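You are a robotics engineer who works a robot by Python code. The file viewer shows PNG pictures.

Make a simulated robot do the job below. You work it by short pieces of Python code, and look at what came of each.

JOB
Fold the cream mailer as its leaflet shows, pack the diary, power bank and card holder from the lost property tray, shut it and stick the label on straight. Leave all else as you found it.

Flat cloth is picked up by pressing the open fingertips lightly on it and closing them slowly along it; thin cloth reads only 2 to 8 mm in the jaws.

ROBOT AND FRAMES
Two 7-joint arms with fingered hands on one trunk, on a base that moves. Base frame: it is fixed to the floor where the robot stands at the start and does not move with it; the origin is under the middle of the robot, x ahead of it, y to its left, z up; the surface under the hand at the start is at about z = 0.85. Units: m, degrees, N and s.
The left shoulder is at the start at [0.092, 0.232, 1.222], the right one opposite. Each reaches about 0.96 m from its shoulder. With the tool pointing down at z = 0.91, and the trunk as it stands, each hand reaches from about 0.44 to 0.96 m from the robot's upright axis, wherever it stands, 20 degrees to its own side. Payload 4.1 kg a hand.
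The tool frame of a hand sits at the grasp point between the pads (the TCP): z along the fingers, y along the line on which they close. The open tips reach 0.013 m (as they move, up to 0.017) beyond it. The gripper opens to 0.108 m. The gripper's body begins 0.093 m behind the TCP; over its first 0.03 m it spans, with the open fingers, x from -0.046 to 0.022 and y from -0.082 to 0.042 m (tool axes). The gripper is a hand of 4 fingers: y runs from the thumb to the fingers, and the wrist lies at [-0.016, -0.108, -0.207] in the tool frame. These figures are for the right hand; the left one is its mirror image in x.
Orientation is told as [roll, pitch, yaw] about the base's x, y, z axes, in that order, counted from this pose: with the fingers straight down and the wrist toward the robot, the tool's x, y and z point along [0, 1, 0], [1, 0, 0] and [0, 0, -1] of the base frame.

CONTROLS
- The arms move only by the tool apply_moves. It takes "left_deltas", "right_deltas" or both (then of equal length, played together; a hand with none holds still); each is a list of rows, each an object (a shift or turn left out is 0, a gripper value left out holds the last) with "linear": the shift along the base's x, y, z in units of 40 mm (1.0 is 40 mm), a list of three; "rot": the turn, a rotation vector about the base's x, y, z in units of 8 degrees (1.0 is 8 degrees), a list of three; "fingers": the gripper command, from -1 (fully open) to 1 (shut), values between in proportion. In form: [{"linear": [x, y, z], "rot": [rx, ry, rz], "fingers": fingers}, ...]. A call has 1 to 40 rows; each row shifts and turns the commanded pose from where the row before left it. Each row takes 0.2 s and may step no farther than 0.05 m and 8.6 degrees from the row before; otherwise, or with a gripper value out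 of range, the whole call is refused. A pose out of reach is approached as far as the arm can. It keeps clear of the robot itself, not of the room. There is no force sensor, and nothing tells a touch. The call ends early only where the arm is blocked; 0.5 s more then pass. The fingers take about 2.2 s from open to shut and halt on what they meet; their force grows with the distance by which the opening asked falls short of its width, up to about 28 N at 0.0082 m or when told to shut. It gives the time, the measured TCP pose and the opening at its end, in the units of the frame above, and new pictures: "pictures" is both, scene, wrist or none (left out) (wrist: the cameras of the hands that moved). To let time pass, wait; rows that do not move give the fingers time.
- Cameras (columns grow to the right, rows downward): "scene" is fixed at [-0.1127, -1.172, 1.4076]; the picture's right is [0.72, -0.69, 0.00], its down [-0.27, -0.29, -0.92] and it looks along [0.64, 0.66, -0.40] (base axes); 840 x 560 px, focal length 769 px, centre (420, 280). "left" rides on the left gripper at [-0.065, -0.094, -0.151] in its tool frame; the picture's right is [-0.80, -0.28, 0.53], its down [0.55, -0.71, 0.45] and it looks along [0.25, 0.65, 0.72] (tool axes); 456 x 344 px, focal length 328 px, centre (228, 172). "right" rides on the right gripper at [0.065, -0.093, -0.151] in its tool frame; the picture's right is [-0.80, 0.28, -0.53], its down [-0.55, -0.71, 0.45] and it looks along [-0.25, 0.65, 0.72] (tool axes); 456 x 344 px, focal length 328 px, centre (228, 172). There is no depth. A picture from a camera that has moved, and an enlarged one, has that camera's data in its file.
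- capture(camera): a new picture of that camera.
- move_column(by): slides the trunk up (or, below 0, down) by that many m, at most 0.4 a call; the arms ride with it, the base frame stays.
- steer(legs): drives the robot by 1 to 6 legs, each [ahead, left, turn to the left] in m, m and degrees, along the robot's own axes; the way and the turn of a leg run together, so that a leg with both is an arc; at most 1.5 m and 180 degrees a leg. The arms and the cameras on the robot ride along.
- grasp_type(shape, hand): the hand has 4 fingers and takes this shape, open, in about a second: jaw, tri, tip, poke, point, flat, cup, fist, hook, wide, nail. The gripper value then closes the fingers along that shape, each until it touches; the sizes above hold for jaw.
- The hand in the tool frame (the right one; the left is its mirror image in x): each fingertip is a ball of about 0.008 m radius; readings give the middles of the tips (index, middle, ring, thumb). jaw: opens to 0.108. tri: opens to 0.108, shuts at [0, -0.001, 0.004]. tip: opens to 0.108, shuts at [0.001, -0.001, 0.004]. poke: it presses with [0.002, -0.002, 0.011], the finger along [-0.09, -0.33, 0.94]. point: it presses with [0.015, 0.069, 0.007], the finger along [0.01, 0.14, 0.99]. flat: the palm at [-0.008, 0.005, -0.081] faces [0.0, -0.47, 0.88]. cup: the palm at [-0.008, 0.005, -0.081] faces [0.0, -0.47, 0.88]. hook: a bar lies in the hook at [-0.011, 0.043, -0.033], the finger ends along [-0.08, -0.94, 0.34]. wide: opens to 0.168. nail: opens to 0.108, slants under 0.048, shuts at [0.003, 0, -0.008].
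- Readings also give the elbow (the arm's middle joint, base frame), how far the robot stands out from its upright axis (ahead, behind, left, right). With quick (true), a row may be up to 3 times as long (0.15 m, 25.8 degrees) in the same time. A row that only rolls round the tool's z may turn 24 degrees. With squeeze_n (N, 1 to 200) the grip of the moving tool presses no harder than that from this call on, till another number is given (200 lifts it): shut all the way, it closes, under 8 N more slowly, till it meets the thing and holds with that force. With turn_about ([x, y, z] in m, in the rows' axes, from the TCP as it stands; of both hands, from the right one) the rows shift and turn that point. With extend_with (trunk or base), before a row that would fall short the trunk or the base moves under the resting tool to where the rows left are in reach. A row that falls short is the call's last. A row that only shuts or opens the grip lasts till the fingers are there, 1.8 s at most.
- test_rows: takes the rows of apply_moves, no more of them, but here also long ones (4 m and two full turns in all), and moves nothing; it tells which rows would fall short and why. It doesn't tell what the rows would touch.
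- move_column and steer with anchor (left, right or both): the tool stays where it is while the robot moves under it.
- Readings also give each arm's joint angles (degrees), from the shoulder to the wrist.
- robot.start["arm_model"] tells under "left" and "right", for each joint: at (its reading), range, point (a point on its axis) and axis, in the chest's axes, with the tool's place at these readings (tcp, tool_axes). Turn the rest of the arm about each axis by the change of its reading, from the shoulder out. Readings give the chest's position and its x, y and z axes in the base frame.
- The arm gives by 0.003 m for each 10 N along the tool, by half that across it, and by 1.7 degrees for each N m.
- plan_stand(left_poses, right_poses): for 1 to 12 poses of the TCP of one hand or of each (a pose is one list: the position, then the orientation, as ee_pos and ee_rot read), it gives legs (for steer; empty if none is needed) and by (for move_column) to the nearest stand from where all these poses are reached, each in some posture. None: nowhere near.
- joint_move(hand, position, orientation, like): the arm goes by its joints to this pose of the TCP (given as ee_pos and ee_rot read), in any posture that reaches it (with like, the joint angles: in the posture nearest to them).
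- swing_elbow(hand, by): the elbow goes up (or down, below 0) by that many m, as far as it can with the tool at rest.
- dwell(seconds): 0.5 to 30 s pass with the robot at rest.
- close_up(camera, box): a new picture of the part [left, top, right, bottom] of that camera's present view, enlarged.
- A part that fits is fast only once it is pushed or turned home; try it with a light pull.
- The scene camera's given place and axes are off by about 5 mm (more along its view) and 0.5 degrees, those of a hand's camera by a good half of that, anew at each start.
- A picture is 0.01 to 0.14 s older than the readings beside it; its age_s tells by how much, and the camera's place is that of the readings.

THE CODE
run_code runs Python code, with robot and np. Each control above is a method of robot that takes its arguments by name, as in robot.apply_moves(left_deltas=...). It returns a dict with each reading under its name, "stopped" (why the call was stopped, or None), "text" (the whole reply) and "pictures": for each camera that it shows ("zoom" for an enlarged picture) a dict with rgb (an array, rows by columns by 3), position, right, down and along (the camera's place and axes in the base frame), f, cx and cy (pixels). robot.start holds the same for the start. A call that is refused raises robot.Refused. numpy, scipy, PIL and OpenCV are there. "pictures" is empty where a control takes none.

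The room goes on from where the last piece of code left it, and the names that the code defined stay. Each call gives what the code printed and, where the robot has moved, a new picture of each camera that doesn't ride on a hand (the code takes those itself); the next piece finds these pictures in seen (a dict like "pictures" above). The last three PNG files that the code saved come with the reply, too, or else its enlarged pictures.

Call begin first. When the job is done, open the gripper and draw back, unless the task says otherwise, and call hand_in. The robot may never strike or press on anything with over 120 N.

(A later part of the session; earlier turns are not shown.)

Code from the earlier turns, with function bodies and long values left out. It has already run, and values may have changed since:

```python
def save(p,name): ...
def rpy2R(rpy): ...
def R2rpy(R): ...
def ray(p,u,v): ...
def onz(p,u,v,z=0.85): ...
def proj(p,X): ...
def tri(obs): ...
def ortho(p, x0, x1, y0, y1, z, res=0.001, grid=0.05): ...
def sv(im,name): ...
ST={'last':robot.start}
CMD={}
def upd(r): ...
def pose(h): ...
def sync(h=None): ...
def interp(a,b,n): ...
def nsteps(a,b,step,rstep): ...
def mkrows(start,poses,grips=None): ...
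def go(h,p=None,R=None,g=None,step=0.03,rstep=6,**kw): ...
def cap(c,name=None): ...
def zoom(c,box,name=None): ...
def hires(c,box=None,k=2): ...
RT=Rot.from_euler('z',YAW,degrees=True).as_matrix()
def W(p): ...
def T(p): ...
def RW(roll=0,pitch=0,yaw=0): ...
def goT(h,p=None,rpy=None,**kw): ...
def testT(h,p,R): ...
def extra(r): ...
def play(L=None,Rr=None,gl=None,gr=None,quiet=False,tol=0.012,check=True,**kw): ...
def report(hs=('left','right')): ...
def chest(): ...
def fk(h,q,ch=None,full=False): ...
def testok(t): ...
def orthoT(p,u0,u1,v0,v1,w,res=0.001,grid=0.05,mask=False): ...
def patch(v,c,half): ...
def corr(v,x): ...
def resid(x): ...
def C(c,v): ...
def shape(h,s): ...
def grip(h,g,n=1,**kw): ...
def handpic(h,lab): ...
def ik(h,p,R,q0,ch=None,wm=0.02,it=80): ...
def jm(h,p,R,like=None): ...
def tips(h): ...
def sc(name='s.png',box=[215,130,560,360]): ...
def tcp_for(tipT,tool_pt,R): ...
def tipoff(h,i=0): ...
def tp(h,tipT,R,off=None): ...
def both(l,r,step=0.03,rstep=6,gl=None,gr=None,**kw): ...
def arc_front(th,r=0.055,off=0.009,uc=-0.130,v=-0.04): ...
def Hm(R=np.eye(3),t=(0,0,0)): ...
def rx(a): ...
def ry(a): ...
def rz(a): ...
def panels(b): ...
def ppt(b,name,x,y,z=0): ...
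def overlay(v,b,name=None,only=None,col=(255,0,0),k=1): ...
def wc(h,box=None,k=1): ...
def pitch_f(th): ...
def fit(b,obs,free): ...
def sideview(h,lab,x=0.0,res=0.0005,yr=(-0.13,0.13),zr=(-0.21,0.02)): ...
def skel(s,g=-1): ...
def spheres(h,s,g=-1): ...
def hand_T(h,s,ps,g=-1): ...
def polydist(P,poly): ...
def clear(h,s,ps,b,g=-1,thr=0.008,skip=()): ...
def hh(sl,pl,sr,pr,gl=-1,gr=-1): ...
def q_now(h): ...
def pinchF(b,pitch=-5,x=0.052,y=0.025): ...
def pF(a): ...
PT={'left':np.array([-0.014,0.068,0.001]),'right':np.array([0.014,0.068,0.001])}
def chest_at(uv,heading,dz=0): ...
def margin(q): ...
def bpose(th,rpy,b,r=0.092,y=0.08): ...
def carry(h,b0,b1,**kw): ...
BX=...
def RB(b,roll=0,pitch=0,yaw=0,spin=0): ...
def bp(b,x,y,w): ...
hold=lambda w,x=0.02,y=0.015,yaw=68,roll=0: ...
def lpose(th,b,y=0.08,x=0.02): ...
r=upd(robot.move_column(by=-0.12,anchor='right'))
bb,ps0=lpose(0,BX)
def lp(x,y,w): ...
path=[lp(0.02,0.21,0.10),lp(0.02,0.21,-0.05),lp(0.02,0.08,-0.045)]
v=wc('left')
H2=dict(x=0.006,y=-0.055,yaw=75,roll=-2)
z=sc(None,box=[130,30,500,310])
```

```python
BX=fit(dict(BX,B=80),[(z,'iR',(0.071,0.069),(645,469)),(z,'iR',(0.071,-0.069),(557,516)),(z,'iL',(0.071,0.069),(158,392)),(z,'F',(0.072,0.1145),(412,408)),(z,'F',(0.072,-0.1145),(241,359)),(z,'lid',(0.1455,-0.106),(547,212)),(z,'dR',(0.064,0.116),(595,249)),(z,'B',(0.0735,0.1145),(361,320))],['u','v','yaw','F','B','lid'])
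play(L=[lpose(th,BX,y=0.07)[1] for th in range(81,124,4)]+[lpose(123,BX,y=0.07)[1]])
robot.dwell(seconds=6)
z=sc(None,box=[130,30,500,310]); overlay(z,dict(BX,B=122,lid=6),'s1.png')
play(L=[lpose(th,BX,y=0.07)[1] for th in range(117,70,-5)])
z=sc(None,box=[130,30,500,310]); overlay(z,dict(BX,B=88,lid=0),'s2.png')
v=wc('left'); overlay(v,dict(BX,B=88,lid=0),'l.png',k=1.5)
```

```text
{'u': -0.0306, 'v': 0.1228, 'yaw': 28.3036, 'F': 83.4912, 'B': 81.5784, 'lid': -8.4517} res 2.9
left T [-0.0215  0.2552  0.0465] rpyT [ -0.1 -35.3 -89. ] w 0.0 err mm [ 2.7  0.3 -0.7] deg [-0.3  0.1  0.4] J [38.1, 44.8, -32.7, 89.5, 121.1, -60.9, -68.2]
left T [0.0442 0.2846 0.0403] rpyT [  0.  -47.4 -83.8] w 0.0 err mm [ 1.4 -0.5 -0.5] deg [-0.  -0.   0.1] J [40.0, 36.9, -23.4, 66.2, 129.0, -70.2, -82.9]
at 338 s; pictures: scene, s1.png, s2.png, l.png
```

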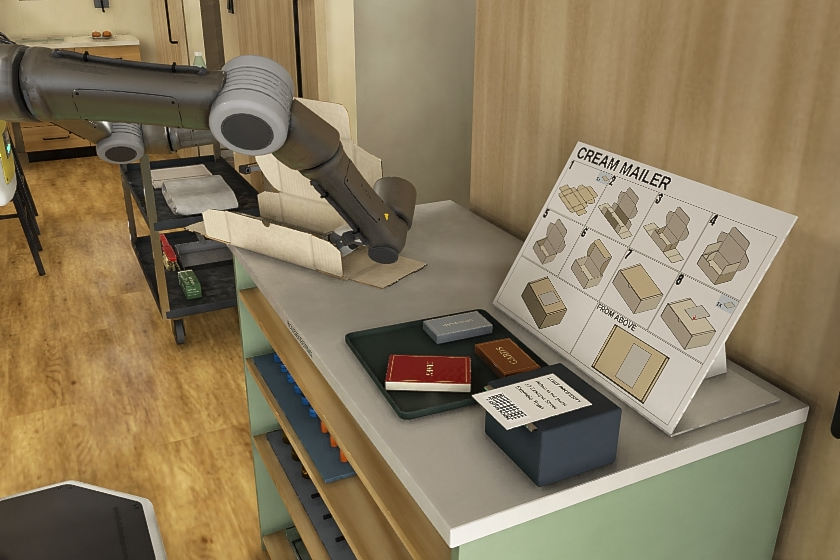

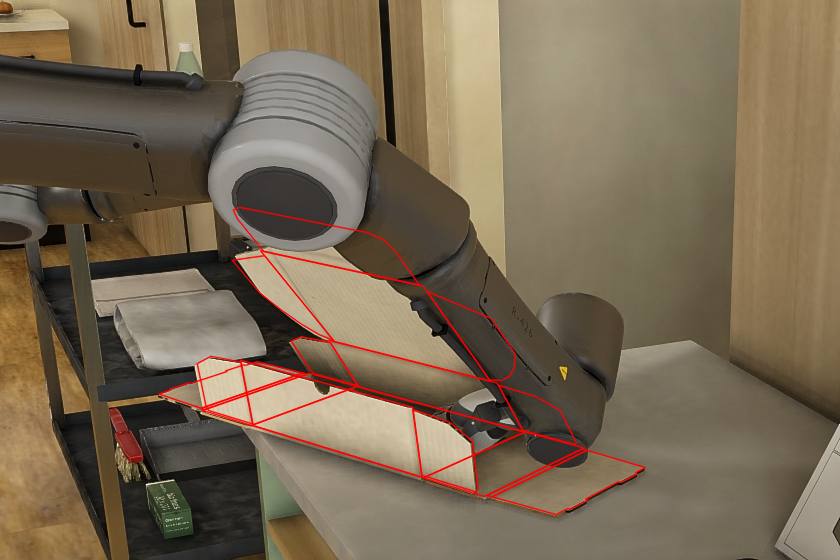

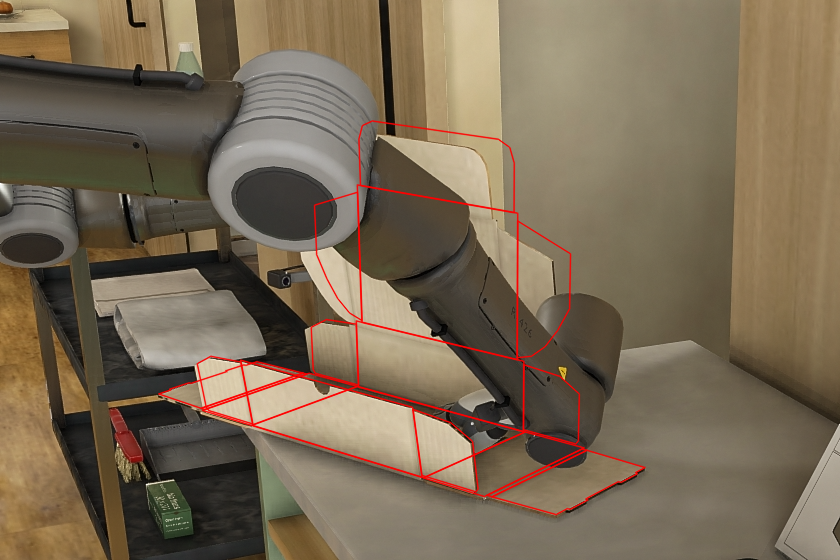

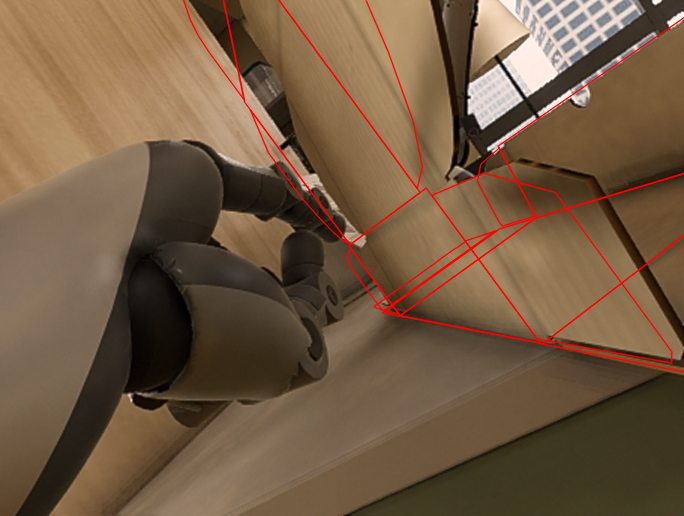

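```python
BX=fit(dict(BX,B=96,lid=0),[(z,'lid',(0.1455,-0.106),(497,220)),(z,'dR',(0.064,0.116),(554,259)),(z,'eBL',(0.069,-0.054),(305,329)),(v,'eBL',(0.069,-0.054),(600/1.5,178/1.5)),(v,'lid',(0,0.106),(448/1.5,179/1.5))],['B','lid'])
def lpush(th,b,x=0.06,y=0.06,off=0.009,lid=None):
    bb=dict(b,B=th,lid=b['lid'] if lid is None else lid); return bb,tp('left',ppt(bb,'lid',x,y,off),RB(b,0,-40,-40),PT['left'])
p0,R_=CMD['left']; left_dir=RT@rz(BX['yaw'])@[0,1,0]
path=[(p0+left_dir*0.14+[0,0,0.03],R_),lpush(96,BX,y=0.22,off=0.05)[1],lpush(96,BX,off=0.025)[1]]
prev=CMD['left']
for ps in path:
    print([(clear('left','point',x,BX,thr=0.015),hh('point',x,'flat',CMD['right'])[2]) for x in interp(prev,ps,6)]);prev=ps
print(clear('left','point',lpush(65,BX,lid=-12)[1],dict(BX,B=65,lid=-12),thr=0.015))
```

```text
{'B': 99.6743, 'lid': -5.9635} res 6.0
[({}, 186), ({}, 205), ({}, 225), ({}, 246), ({}, 267), ({}, 289)]
[({}, 281), ({}, 277), ({}, 275), ({}, 276), ({}, 280), ({}, 286)]
[({}, 263), ({}, 240), ({}, 219), ({}, 198), ({'lid': ('idxT', 11.6, 'in')}, 180), ({'lid': ('idxT', 7.4, 'in')}, 163)]
{'lid': ('idxT', -0.0, 'in'), 'dL': ('rng1', 11.6, 'in')}
at 338 s; pictures: none, as the robot has not moved
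```

```python
BX.update(B=98,lid=-3)
for ps in path: go('left',*ps,step=0.025,quiet=True)
play(L=[lpush(th,BX,lid=np.interp(th,[62,98],[-16,-3]))[1] for th in range(98,61,-3)])
z=sc(None,box=[130,30,500,310]); overlay(z,dict(BX,B=62,lid=-16),'s1.png')
robot.dwell(seconds=3)
play(L=[lpush(th,BX,lid=np.interp(th,[62,98],[-16,-3]))[1] for th in range(65,103,4)])
z=sc(None,box=[130,30,500,310]); overlay(z,dict(BX,B=88,lid=-5),'s2.png')
v=wc('left'); overlay(v,dict(BX,B=88,lid=-5),'l.png',k=1.5)
```

```text
left T [0.0215 0.2679 0.0745] rpyT [  0.2 -39.9 -11.9] w 0.0 err mm [ 1.8 -0.9  0.6] deg [ 0.2  0.1 -0.1] J [12.7, 17.4, -28.4, 113.8, -16.3, -46.6, 36.5]
left T [-0.0682  0.2208  0.0897] rpyT [  0.3 -40.  -11.8] w 0.1037 err mm [ 0.9 -0.1 -0.2] deg [ 0.2 -0.   0.1] J [4.9, 12.2, -36.2, 125.9, -26.7, -55.2, 35.3]
at 355 s; pictures: scene, s1.png, s2.png, l.png
```

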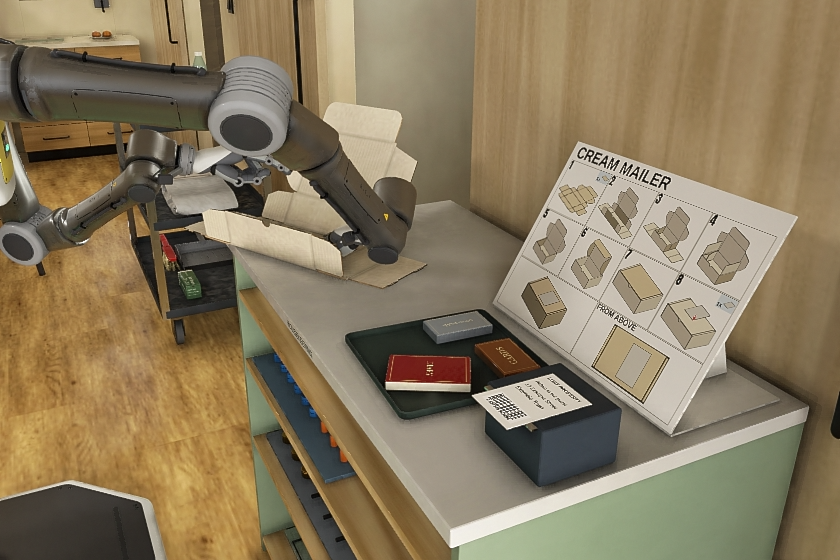

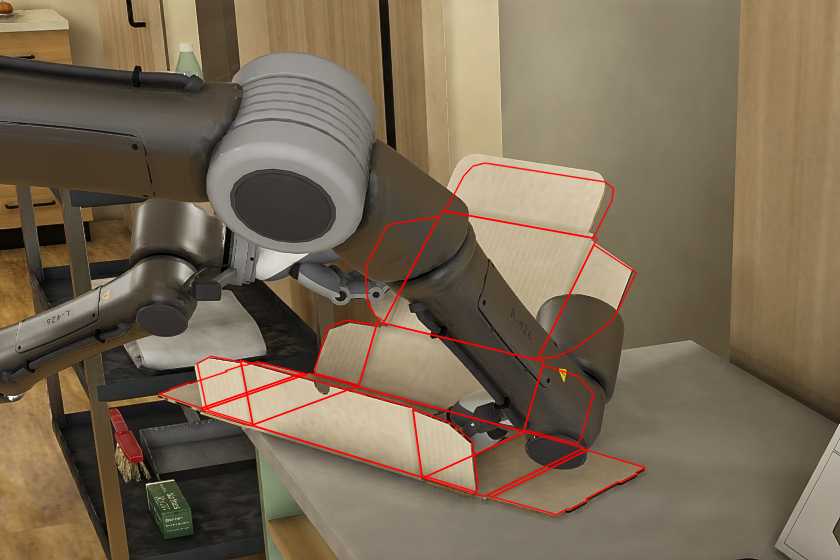

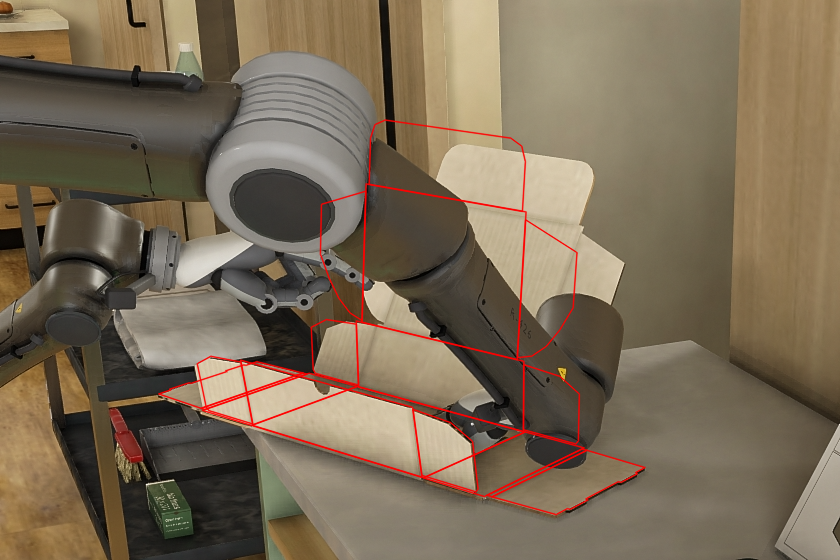

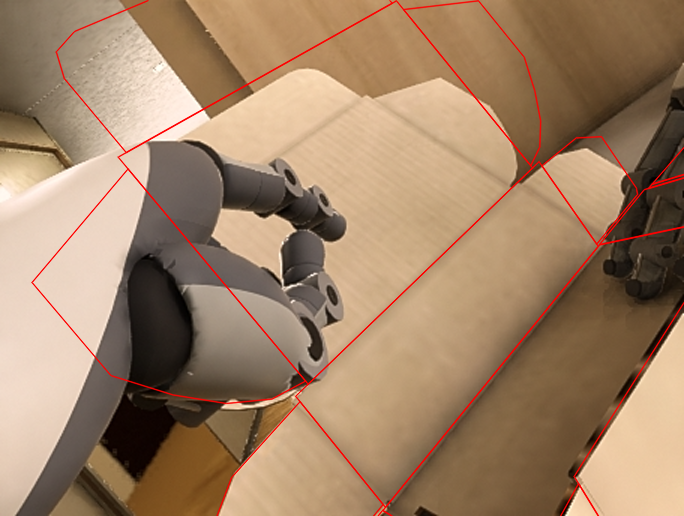

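```python
BX=fit(dict(BX,B=70,lid=-15),[(z,'lid',(0.1455,-0.106),(583,227)),(z,'dR',(0.064,0.116),(625,262)),(z,'B',(0.0735,0.1145),(367,322)),(v,'lid',(0.1455,-0.106),(368/1.5,96/1.5)),(v,'lid',(0,-0.106),(516/1.5,185/1.5)),(v,'eBR',(0.069,0.054),(584/1.5,149/1.5))],['B','lid'])
robot.dwell(seconds=10)
z=sc(None,box=[130,30,500,310]); overlay(z,BX,'s2.png')
v=wc('left'); overlay(v,BX,'l.png',k=1.5)
```

```text
{'B': 71.6321, 'lid': -17.9279} res 3.2
at 365 s; pictures: scene, s2.png, l.png
```

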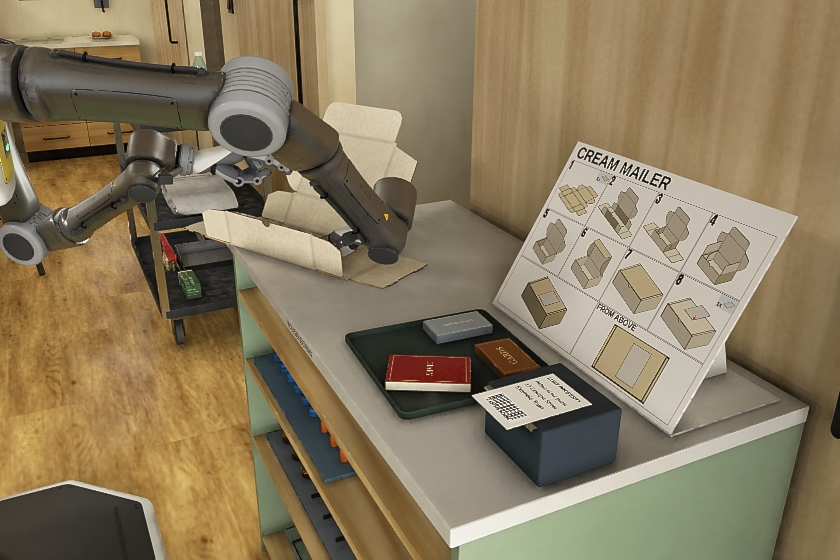

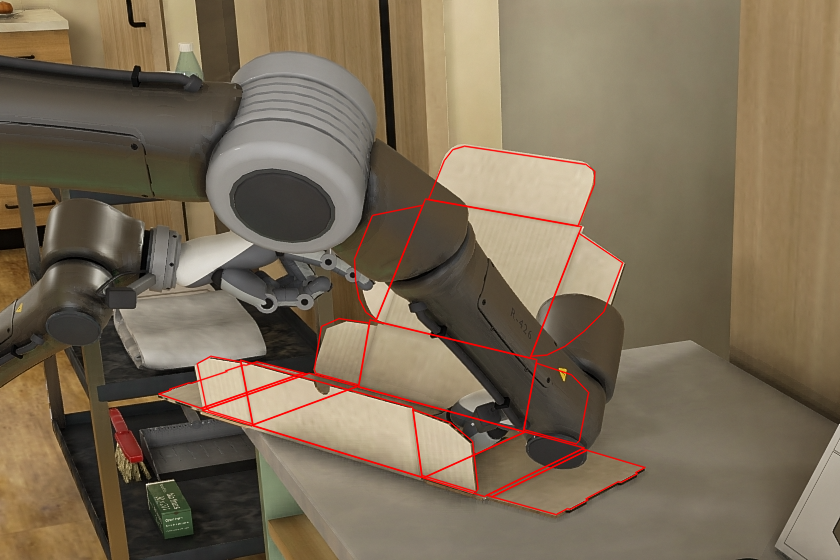

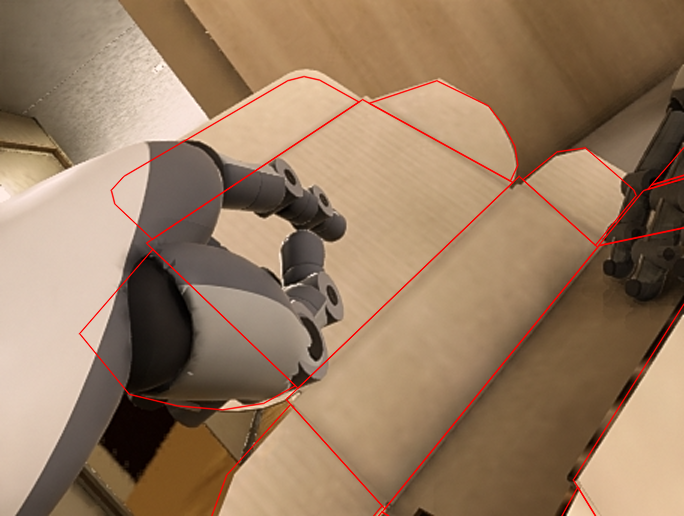

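```python
def lback(th,b,r=0.058,y=0.075,off=-0.009):
    bb=dict(b,B=th); yaw=np.interp(th,[70,125],[-125,-120]);pitch=np.interp(th,[70,110],[-55,-40])
    return bb,tp('left',ppt(bb,'B',r,y,off),RB(b,0,pitch,yaw),PT['left'])
for th in (72,85,100,110): 
    bb,ps=lback(th,BX); print(th,clear('left','point',ps,bb,thr=0.008,skip=('idxT',)),np.round(ik('left',*ps,[39,37,-23,66,129,-70,-83])[0]))
path=[lpush(100,BX,y=0.23,off=0.02)[1],lback(72,BX,y=0.24,off=-0.0,r=0.09)[1],lback(72,BX,y=0.21,off=-0.04,r=0.07)[1],lback(72,BX,off=-0.025)[1]]
prev=CMD['left']
for ps in path:
    print([(clear('left','point',x,BX,thr=0.012)) for x in interp(prev,ps,6)]);prev=ps
print(robot.test_rows(left_deltas=mkrows(CMD['left'],path))['text'])
```

```text
72 {'B': ('idx2', 1.7, 'out'), 'lid': ('idx2', 5.6, 'out')} [  51.   17.   18.   32.   92. -107.  -96.]
85 {'B': ('idx2', 2.2, 'out'), 'lid': ('idx2', 6.6, 'out')} [ 46.  24.  -8.  44. 114. -95. -91.]
100 {'B': ('idx2', 2.9, 'out'), 'lid': ('idx2', 7.9, 'out')} [ 40.  28. -12.  61. 113. -87. -82.]
110 {'B': ('idx2', 3.3, 'out')} [ 38.  30. -15.  69. 112. -83. -77.]
[{}, {}, {}, {}, {}, {}]
[{}, {}, {}, {}, {}, {}]
[{}, {}, {}, {}, {}, {}]
[{}, {}, {}, {}, {}, {}]
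left hand would fall short: row 3, 4 (row 3: the arm is stretched; short by 0.025 m and 0.0 degrees; the last pose is in reach with the trunk moved by -0.1 m; with extend_with the robot looks for a place from which the rows are in reach)
left fingertips at the last pose, as now bent (base frame): [[0.82, 0.148, 0.9], [0.881, 0.223, 0.874], [0.899, 0.224, 0.876], [0.841, 0.186, 0.89]]
at 365 s; pictures: scene
```

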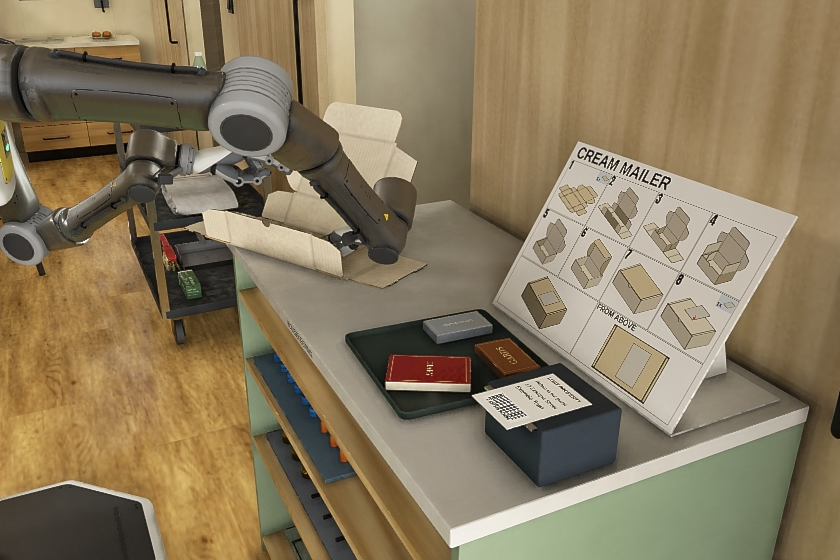

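```python
def lback(th,b,r=0.058,y=0.08,off=-0.009,yaw=None):
    bb=dict(b,B=th); yaw=-116 if yaw is None else yaw;pitch=np.interp(th,[70,110],[-52,-40])
    return bb,tp('left',ppt(bb,'B',r,y,off),RB(b,0,pitch,yaw),PT['left'])
path=[lpush(100,BX,y=0.23,off=0.02)[1],lback(72,BX,y=0.225,off=-0.0,r=0.08,yaw=-95)[1],lback(72,BX,y=0.205,off=-0.028,r=0.06,yaw=-100)[1],lback(72,BX,off=-0.022)[1]]
prev=CMD['left']
for ps in path:
    print([(clear('left','point',x,BX,thr=0.008)) for x in interp(prev,ps,6)]);prev=ps
for ps in path: go('left',*ps,step=0.025,quiet=True)
play(L=[lback(th,BX)[1] for th in range(70,98,3)])
z=sc(None,box=[130,30,500,310]); overlay(z,dict(BX,B=97),'s1.png')
play(L=[lback(th,BX)[1] for th in range(94,66,-4)])
z=sc(None,box=[130,30,500,310]); overlay(z,dict(BX,B=88),'s2.png')
v=wc('left'); overlay(v,dict(BX,B=88),'l.png',k=1.5)
```

```text
[{}, {}, {}, {}, {}, {}]
[{}, {}, {}, {}, {}, {}]
[{}, {}, {}, {}, {}, {}]
[{}, {}, {}, {}, {}, {}]
left T [0.0109 0.2801 0.0157] rpyT [ -0.3 -44.1 -87. ] w 0.1037 err mm [-0.5  0.1  1. ] deg [-0.2  0.2  0.5] J [50.1, 47.3, -78.2, 60.5, -2.0, 62.4, 57.8]
left T [0.0355 0.2866 0.0008] rpyT [  0.2 -51.8 -87.9] w 0.1037 err mm [ 0.6  1.1 -0.2] deg [ 0.2 -0.1 -0. ] J [50.1, 37.6, -78.7, 40.5, 4.0, 77.5, 53.7]
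at 378 s; pictures: scene, s1.png, s2.png, l.png
```

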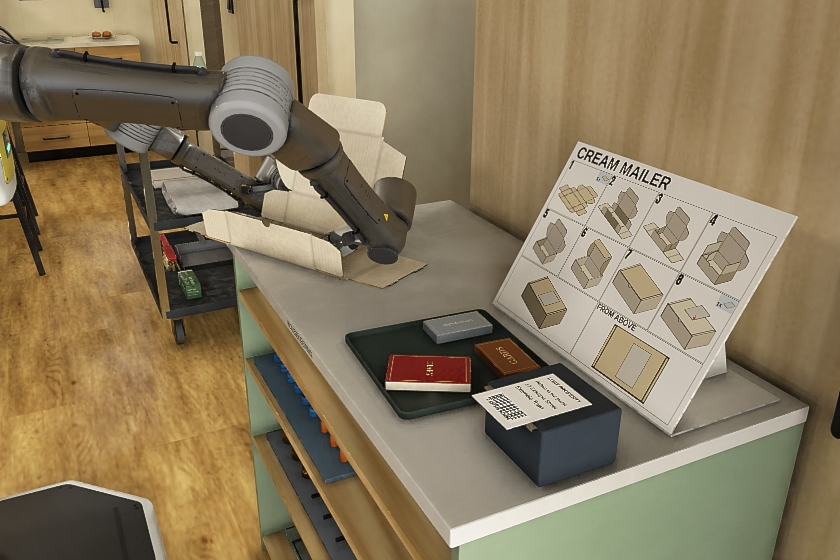

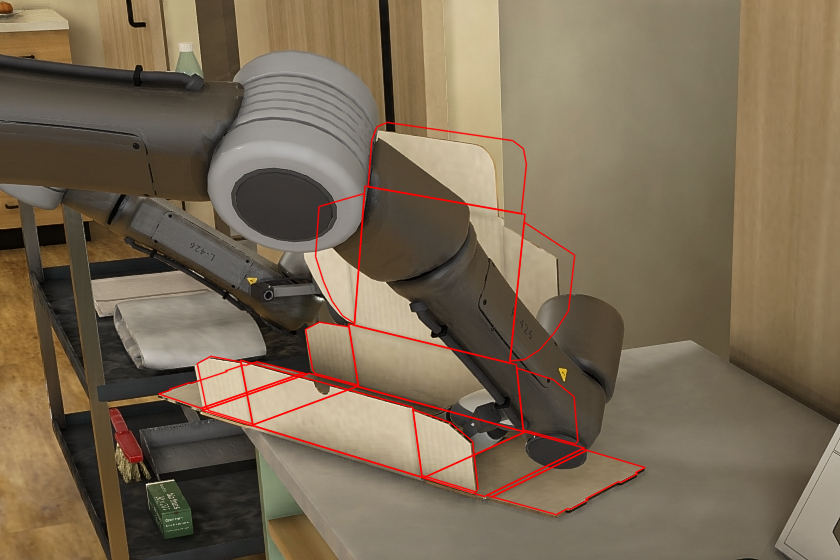

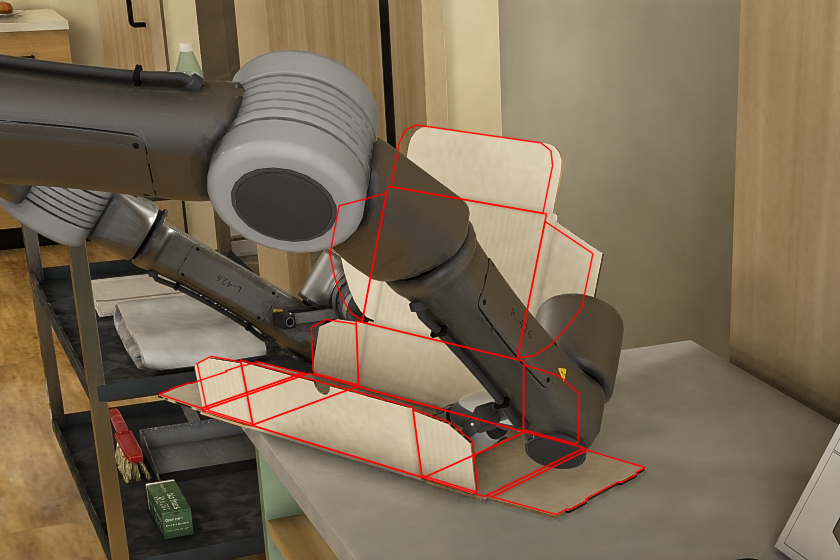

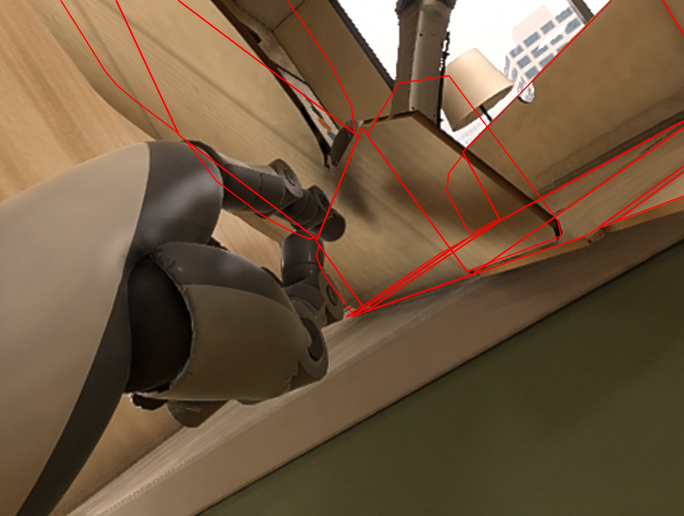

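```python
BX=fit(dict(BX,B=80,lid=-13),[(z,'lid',(0.1455,-0.106),(556,213)),(z,'dR',(0.064,0.116),(603,253)),(z,'B',(0.0735,0.1145),(362,320)),(v,'eBL',(0.045,-0.067),(415/1.5,111/1.5)),(v,'eBL',(0.069,-0.054),(560/1.5,219/1.5))],['B','lid'])
EY={'eFL':1,'eFR':-1,'eBL':-1,'eBR':1}
def earpose(h,e,th,b,r=0.052,ht=0.043,off=-0.009,pitch=-25,yaw=90,roll=0):
    bb=dict(b,**{e:th}); s=-1 if h=='left' else 1
    return bb,tp(h,ppt(bb,e,r,EY[e]*ht,off),RB(b,-s*roll,pitch,s*yaw),PT[h])
q=q_now('left')
for th in (0,20,45,70,90,110,128):
    bb,ps=earpose('left','eBL',th,BX,pitch=np.interp(th,[0,90],[-45,-25]),yaw=np.interp(th,[0,60],[100,85])); q,e1,_=ik('left',*ps,q)
    print(th,clear('left','point',ps,bb,thr=0.01,skip=('idxT',)),np.round(q),round(e1,3),hh('point',ps,'flat',CMD['right']))
for th in (0,20,45,70,90,110,128):
    bb,ps=earpose('left','eFL',th,dict(BX,eBL=95),pitch=-25,yaw=np.interp(th,[0,90],[60,80])); q,e1,_=ik('left',*ps,q)
    print(th,clear('left','point',ps,bb,thr=0.01,skip=('idxT',)),np.round(q),round(e1,3))
```

```text
{'B': 90.4432, 'lid': -27.2482} res 98.2
0 {'eBL': ('idx2', 0.6, 'out')} [ 32.  59. -65.  79.  -0.  47.  53.] 0.0 ('idxT', 'midT', 218)
20 {'eBL': ('idx2', 1.7, 'out')} [ 28.  63. -62.  91.  -2.  34.  55.] 0.0 ('idxT', 'midT', 213)
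45 {'eBL': ('idx2', 2.5, 'out')} [ 25.  66. -60. 103.  -5.  17.  58.] 0.0 ('idxT', 'midT', 200)
70 {'eBL': ('idx2', 2.9, 'out')} [ 29.  68. -66. 111.  -8.   4.  65.] 0.0 ('idxT', 'midT', 181)
90 {'eBL': ('idx2', 2.8, 'out')} [ 39.  70. -76. 113.  -8.  -1.  69.] 0.0 ('idxT', 'midT', 164)
110 {'eBL': ('idx2', 2.7, 'out')} [ 42.  67. -78. 112.  -7.  -3.  69.] 0.0 ('idxT', 'midT', 146)
128 {'eBL': ('idx2', 2.2, 'out')} [ 44.  66. -79. 111.  -4.  -4.  68.] 0.0 ('idxT', 'midT', 132)
0 {'eFL': ('idx2', 0.6, 'out')} [ 13.  62. -71. 140. -30. -49.  76.] 0.0
20 {'eFL': ('idx2', 1.3, 'out')} [ 18.  68. -71. 137. -28. -40.  79.] 0.0
45 {'eFL': ('idx2', 2.1, 'out')} [ 24.  71. -72. 132. -25. -30.  80.] 0.0
70 {'eFL': ('idx2', 2.6, 'out')} [ 30.  71. -73. 127. -21. -21.  79.] 0.0
90 {'eFL': ('idx2', 2.8, 'out')} [ 35.  70. -75. 124. -17. -16.  77.] 0.0
110 {'eFL': ('idx2', 2.6, 'out')} [ 37.  67. -77. 123. -15. -18.  75.] 0.0
128 {'eFL': ('idx2', 2.2, 'out')} [ 38.  65. -78. 123. -13. -20.  73.] 0.0
at 378 s; pictures: none, as the robot has not moved
```

```python
BX=fit(dict(BX,B=80,lid=-13),[(z,'lid',(0.1455,-0.106),(556,213)),(z,'dR',(0.064,0.116),(603,253)),(z,'B',(0.0735,0.1145),(362,320)),(v,'eBL',(0.069,-0.054),(415/1.5,111/1.5)),(v,'eBL',(0.069,-0.006),(560/1.5,219/1.5))],['B','lid'])
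def eBLp(th,b,**k): return earpose('left','eBL',th,b,pitch=np.interp(th,[0,90],[-45,-28]),yaw=np.interp(th,[0,60],[100,88]),**k)
Bm=lambda th: dict(BX,B=np.interp(th,[0,30,90,130],[BX['B'],88,88,86]))
print([clear('left','point',x,BX,thr=0.006) for x in interp(CMD['left'],eBLp(-10,BX)[1],5)])
go('left',*eBLp(-10,BX)[1],step=0.015)
play(L=[eBLp(th,Bm(th))[1] for th in range(-5,66,5)])
z=sc(None,box=[130,30,500,310]); overlay(z,dict(Bm(65),eBL=65),'s1.png')
v=wc('left'); overlay(v,dict(Bm(65),eBL=65),'l.png',k=1.5)
```

```text
{'B': 74.0072, 'lid': -3.0152} res 6.1
[{'B': ('idxT', 4.7, 'out')}, {'B': ('idxT', 5.5, 'out'), 'eBL': ('idxT', 5.5, 'out')}, {}, {}, {}]
left T [-0.0184  0.3678 -0.008 ] rpyT [  0.1 -44.9 -71.7] w 0.1037 err mm [0.2 0.3 0.5] deg [ 0.1 -0.   0.1] J [35.8, 58.4, -69.3, 74.8, 3.9, 49.7, 50.1]
left T [-0.0877  0.3224  0.0103] rpyT [  0.  -32.8 -59.6] w 0.0 err mm [-0.9 -0.5 -0.8] deg [-0.1 -0.   0.1] J [27.7, 67.7, -64.2, 108.4, 0.2, 10.5, 54.3]
at 384 s; pictures: scene, s1.png, l.png
```

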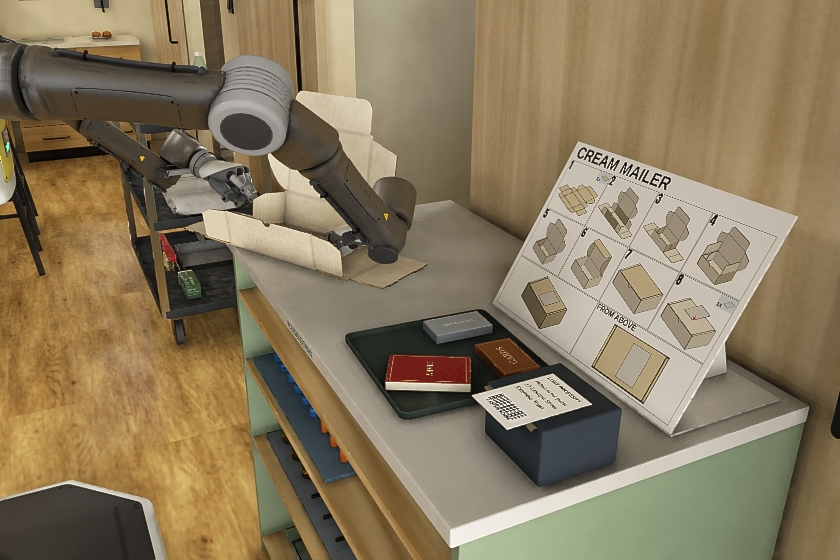

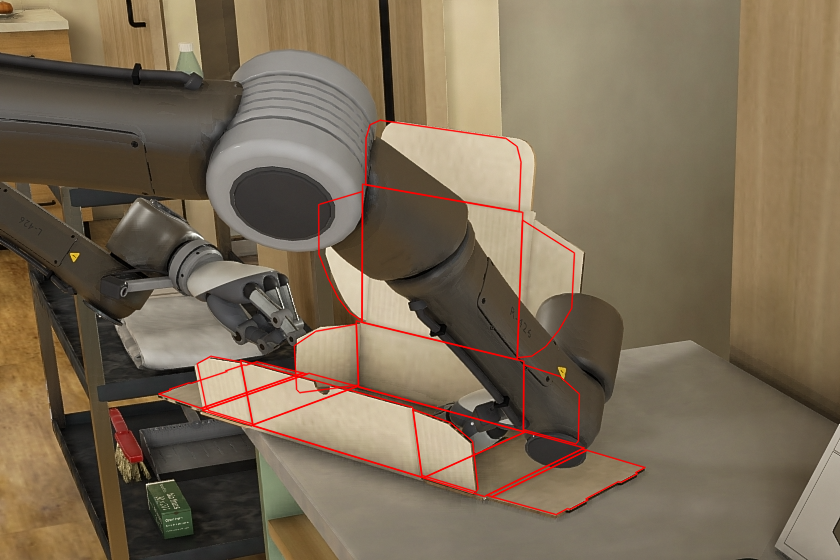

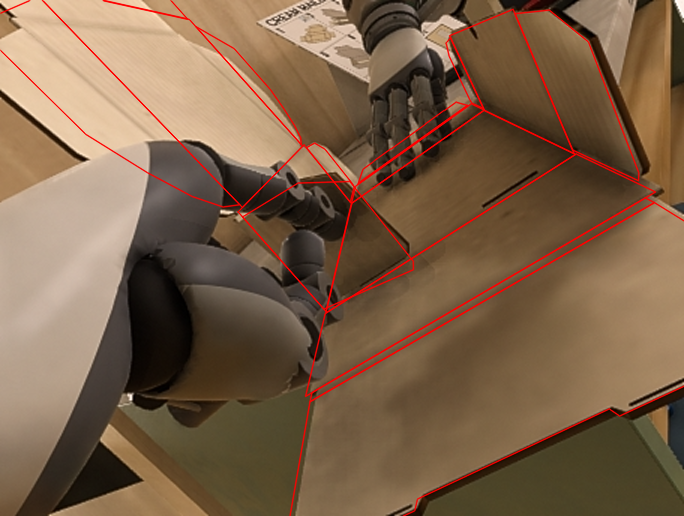

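```python
Bm=lambda th: dict(BX,B=np.interp(th,[0,30,90,130],[BX['B'],86,85,82]),lid=-8)
play(L=[eBLp(th,Bm(th))[1] for th in range(68,130,5)])
robot.dwell(seconds=4)
v=wc('left'); overlay(v,dict(Bm(128),eBL=128),'l0.png',k=1.5)
play(L=[eBLp(th,Bm(th))[1] for th in range(120,55,-8)])
z=sc(None,box=[130,30,500,310]); overlay(z,dict(BX,B=80,lid=-8,eBL=90),'s1.png')
v=wc('left'); overlay(v,dict(BX,B=80,lid=-8,eBL=90),'l.png',k=1.5)
```

```text
left T [-0.0601  0.2769  0.0213] rpyT [  0.1 -28.1 -59.9] w 0.1034 err mm [ 0.6 -0.7  0.9] deg [-0.  -0.1 -0.2] J [41.7, 65.2, -75.8, 108.6, 1.2, 2.5, 59.8]
left T [-0.0809  0.3313  0.0102] rpyT [  0.  -34.5 -60.3] w 0.1036 err mm [ 1.3  0.1 -0.5] deg [-0.1 -0.   0.2] J [26.8, 67.5, -63.1, 106.1, 1.4, 14.4, 52.6]
at 393 s; pictures: scene, l0.png, s1.png, l.png
```

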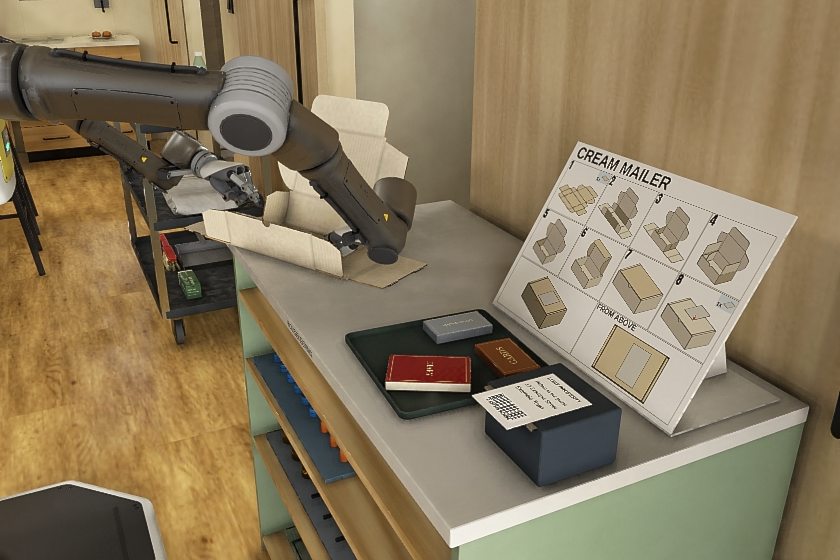

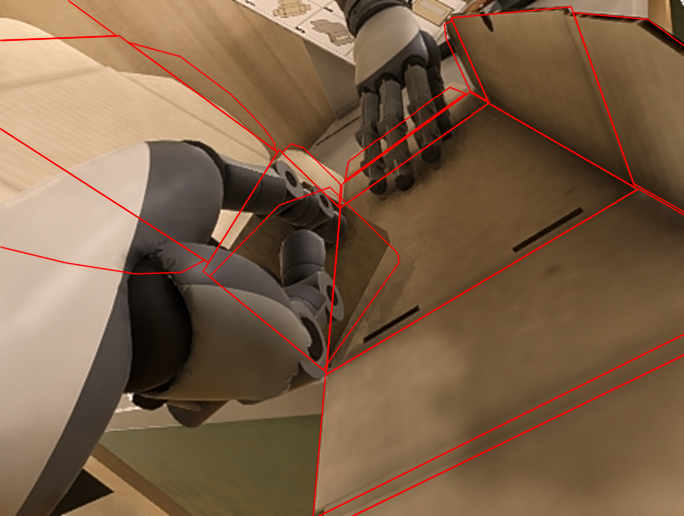

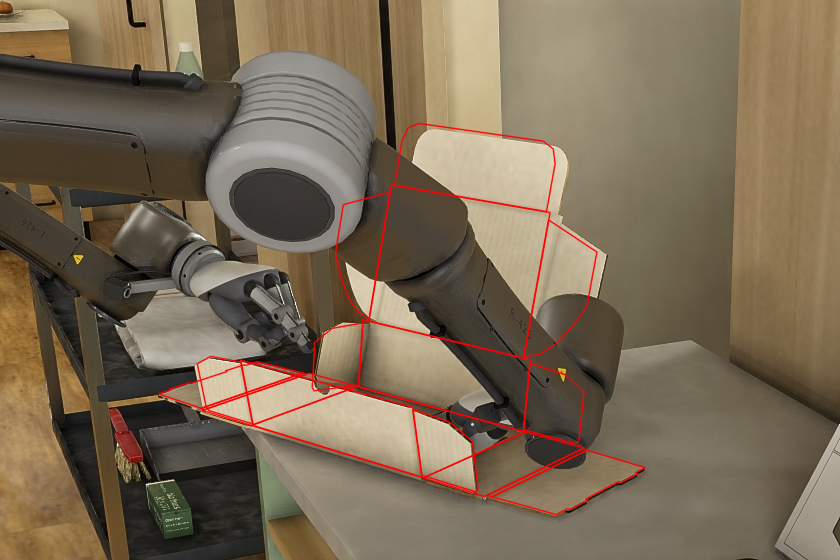

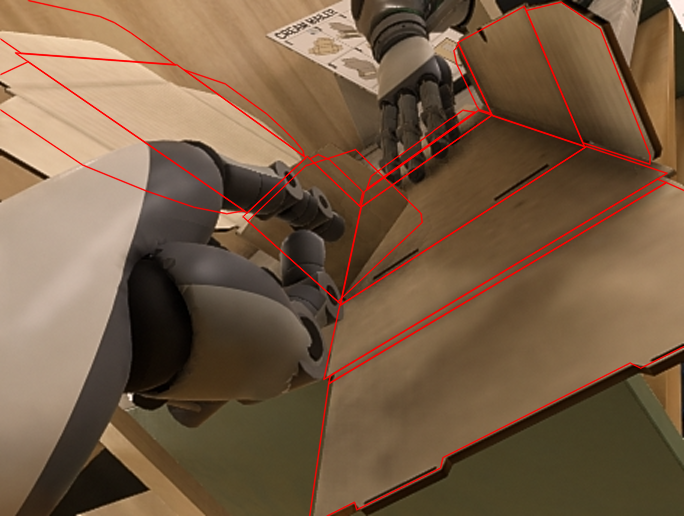

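```python
BX.update(B=75,lid=-9,eBL=95)
def eFp(h,th,b,**k): return earpose(h,'eFL' if h=='left' else 'eFR',th,b,pitch=-25,yaw=np.interp(th,[0,90],[70,82]),**k)
def runpath(h,s,path,b,step=0.025,thr=0.004,g=-1,skip=(),force=False,**kw):
    prev=CMD[h];bad=[]
    for i,ps in enumerate(path):
        for x in interp(prev,ps,max(2,nsteps(prev,ps,0.01,4))):
            c=clear(h,s,x,b,g=g,thr=thr,skip=skip)
            if c: bad.append((i,c))
        prev=ps
    if bad and not force: print('CLEARANCE',bad[:6]); raise RuntimeError('clearance')
    P=[];prev=CMD[h]
    for ps in path: P+=interp(prev,ps,nsteps(prev,ps,step,6));prev=ps
    return play(L=P,**kw) if h=='left' else play(Rr=P,**kw)
up=np.array([0,0,1.])
s0=eFp('left',-15,BX)[1]
runpath('left','point',[(CMD['left'][0]+RT@rz(BX['yaw'])@[-0.02,0.02,0.05],CMD['left'][1]),(s0[0]+0.06*up,s0[1]),s0],BX)
Fm=lambda th: dict(BX,F=np.interp(th,[0,30,90,130],[BX['F'],89,86,84]))
play(L=[eFp('left',th,Fm(th))[1] for th in range(-10,128,5)])
robot.dwell(seconds=4)
v=wc('left'); overlay(v,dict(Fm(125),eFL=125),'l0.png',k=1.5)
play(L=[eFp('left',th,Fm(th))[1] for th in range(117,55,-8)])
z=sc(None,box=[130,30,500,310]); overlay(z,dict(BX,eFL=95),'s1.png')
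v=wc('left'); overlay(v,dict(BX,eFL=95),'l.png',k=1.5)
```

```text
left T [-0.235   0.2679  0.0154] rpyT [ -0.2 -25.2 -41.5] w 0.1036 err mm [-0.5 -1.2  0.5] deg [-0.3 -0.   0.1] J [40.5, 72.2, -99.1, 135.0, -45.5, -41.1, 102.9]
left T [-0.1275  0.2468  0.0235] rpyT [  0.1 -25.1 -53.5] w 0.0 err mm [ 0.3 -0.2  1.3] deg [-0.  -0.1  0.2] J [52.2, 68.0, -92.6, 116.3, -46.9, -14.4, 114.3]
left T [-0.161   0.2919  0.0202] rpyT [ -0.1 -25.2 -49.9] w 0.1035 err mm [ 0.6 -0.2  0.7] deg [-0.2 -0.1 -0.1] J [43.9, 75.4, -87.7, 121.3, -52.2, -15.1, 116.4]
at 408 s; pictures: scene, l0.png, s1.png, l.png
```

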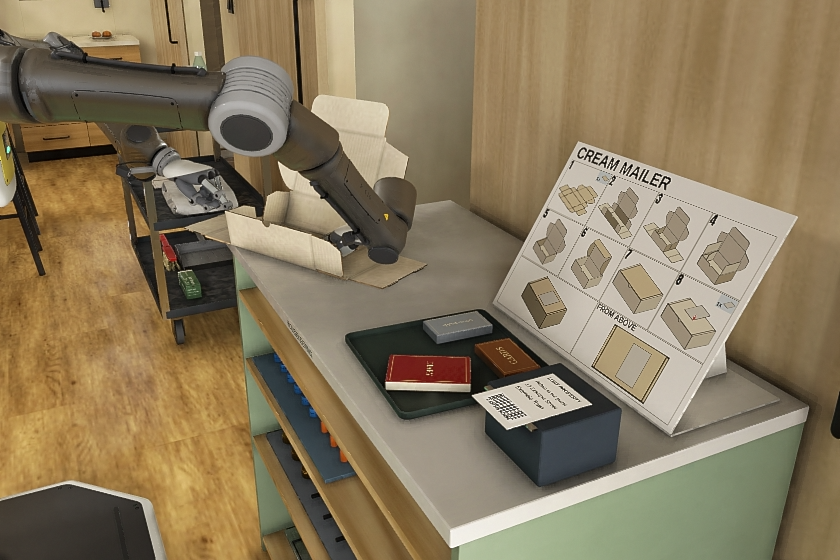

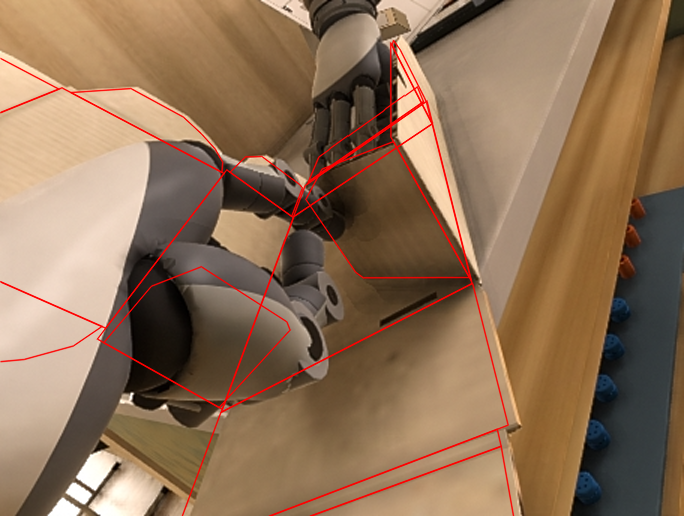

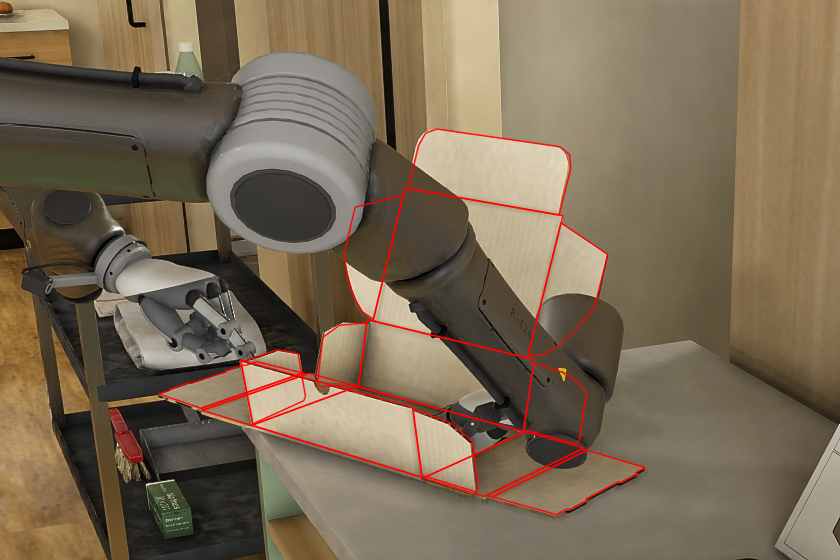

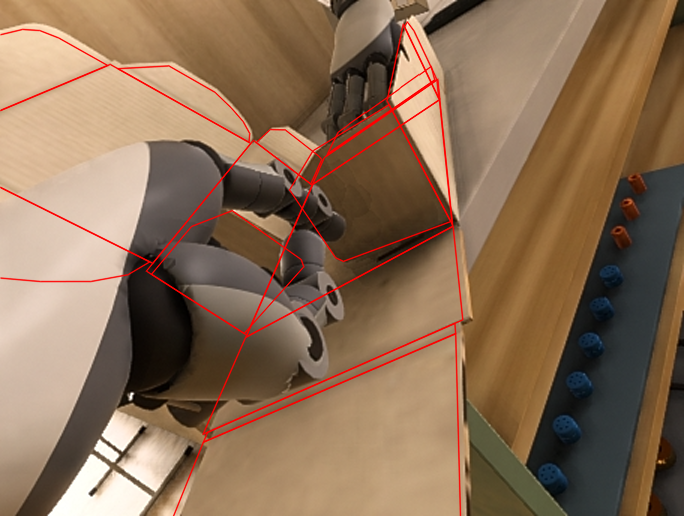

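```python
BX.update(eFL=93)
go('left',CMD['left'][0]+RT@rz(BX['yaw'])@[-0.01,0.03,0.10],quiet=True)
runpath('right','flat',[hold(0.03,**H2),hold(0.06,x=0.0,y=-0.17,yaw=80),hold(0.15,x=-0.03,y=-0.23,yaw=70)],BX,skip=('midT','idxT','rngT','thbT','mid2','thb2'),thr=0.002)
goT('right',[-0.15,-0.2,0.25],[0,-10,40],step=0.04)
r=upd(robot.steer(legs=[[-0.08,-0.10,0]])); sync(); print(T([*r['robot x, y, heading'][:2],0.85]),r['robot x, y, heading'][2])
r=upd(robot.move_column(by=0.08)); sync(); report()
shape('left','jaw');shape('right','point')
z=sc(None,box=[130,30,500,310]); overlay(z,BX,'s1.png')
```

```text
CLEARANCE [(0, {'base': ('idx2', 1.2, 'in')})]
Traceback (most recent call last):
  File "code56", line 4, in <module>
    runpath('right','flat',[hold(0.03,**H2),hold(0.06,x=0.0,y=-0.17,yaw=80),hold(0.15,x=-0.03,y=-0.23,yaw=70)],BX,skip=('midT','idxT','rngT','thbT','mid2','thb2'),thr=0.002)
    ~~~~~~~^^^^^^^^^^^^^^^^^^^^^^^^^^^^^^^^^^^^^^^^^^^^^^^^^^^^^^^^^^^^^^^^^^^^^^^^^^^^^^^^^^^^^^^^^^^^^^^^^^^^^^^^^^^^^^^^^^^^^^^^^^^^^^^^^^^^^^^^^^^^^^^^^^^^^^^^^^^^^^^^^^
  File "code55", line 11, in runpath
    if bad and not force: print('CLEARANCE',bad[:6]); raise RuntimeError('clearance')
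                                                      ^^^^^^^^^^^^^^^^^^^^^^^^^^^^^^^
RuntimeError: clearance
at 410 s; pictures: scene
```

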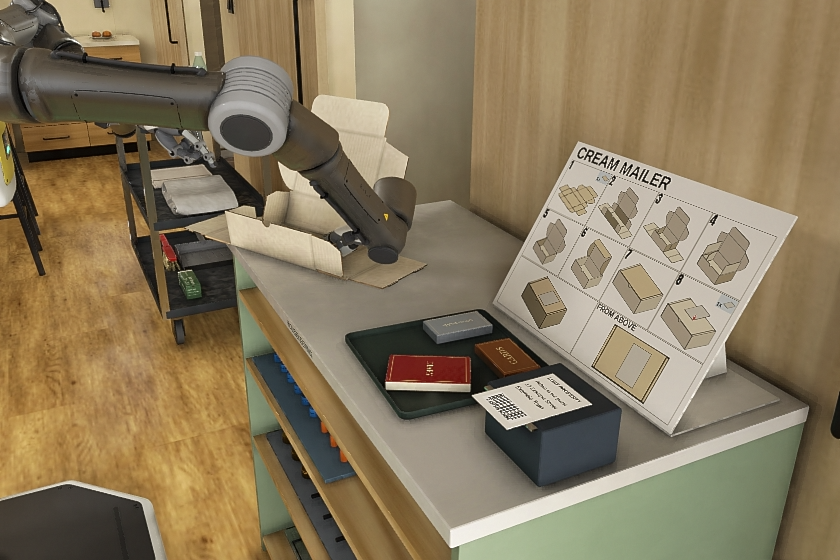

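```python
go('right',*hold(0.03,**H2),step=0.015,quiet=True)
runpath('right','flat',[hold(0.16,x=-0.01,y=-0.07,yaw=70)],BX,thr=0.002)
goT('right',[-0.15,-0.2,0.25],[0,-10,40],step=0.04)
r=upd(robot.steer(legs=[[-0.08,-0.10,0]])); sync(); print(T([*r['robot x, y, heading'][:2],0.85]),r['robot x, y, heading'][2])
r=upd(robot.move_column(by=0.08)); sync(); report()
shape('left','jaw');shape('right','point')
z=sc(None,box=[130,30,500,310]); overlay(z,BX,'s1.png')
```

```text
right T [ 0.0003 -0.0533  0.1239] rpyT [-0.1 -6.8 98.3] w 0.0002 err mm [ 1.3  2.2 -1.2] deg [-0.2 -0.1 -0. ] J [95.6, 57.1, -125.9, 78.5, -3.5, 53.5, 68.8]
right T [-0.1499 -0.1989  0.249 ] rpyT [-0.1 -9.8 40. ] w 0.0002 err mm [ 0.1  1.1 -1. ] deg [-0.2  0.1 -0. ] J [117.0, 109.0, -127.8, 119.4, -57.3, 29.3, 148.9]
[-0.722  0.036  0.   ] -17.3
left T [-0.2651  0.2147  0.2012] rpyT [  0.1 -25.1 -49.5] w 0.1035 err mm [0. 0. 0.] deg [0. 0. 0.] J [53.9, 89.3, -91.4, 134.9, -40.5, -14.1, 111.5]
right T [-0.2297 -0.2974  0.3288] rpyT [-0.1 -9.8 40. ] w 0.0002 err mm [0. 0. 0.] deg [0. 0. 0.] J [118.5, 109.0, -129.4, 119.4, -57.5, 29.3, 149.0]
at 421 s; pictures: scene, s1.png
```

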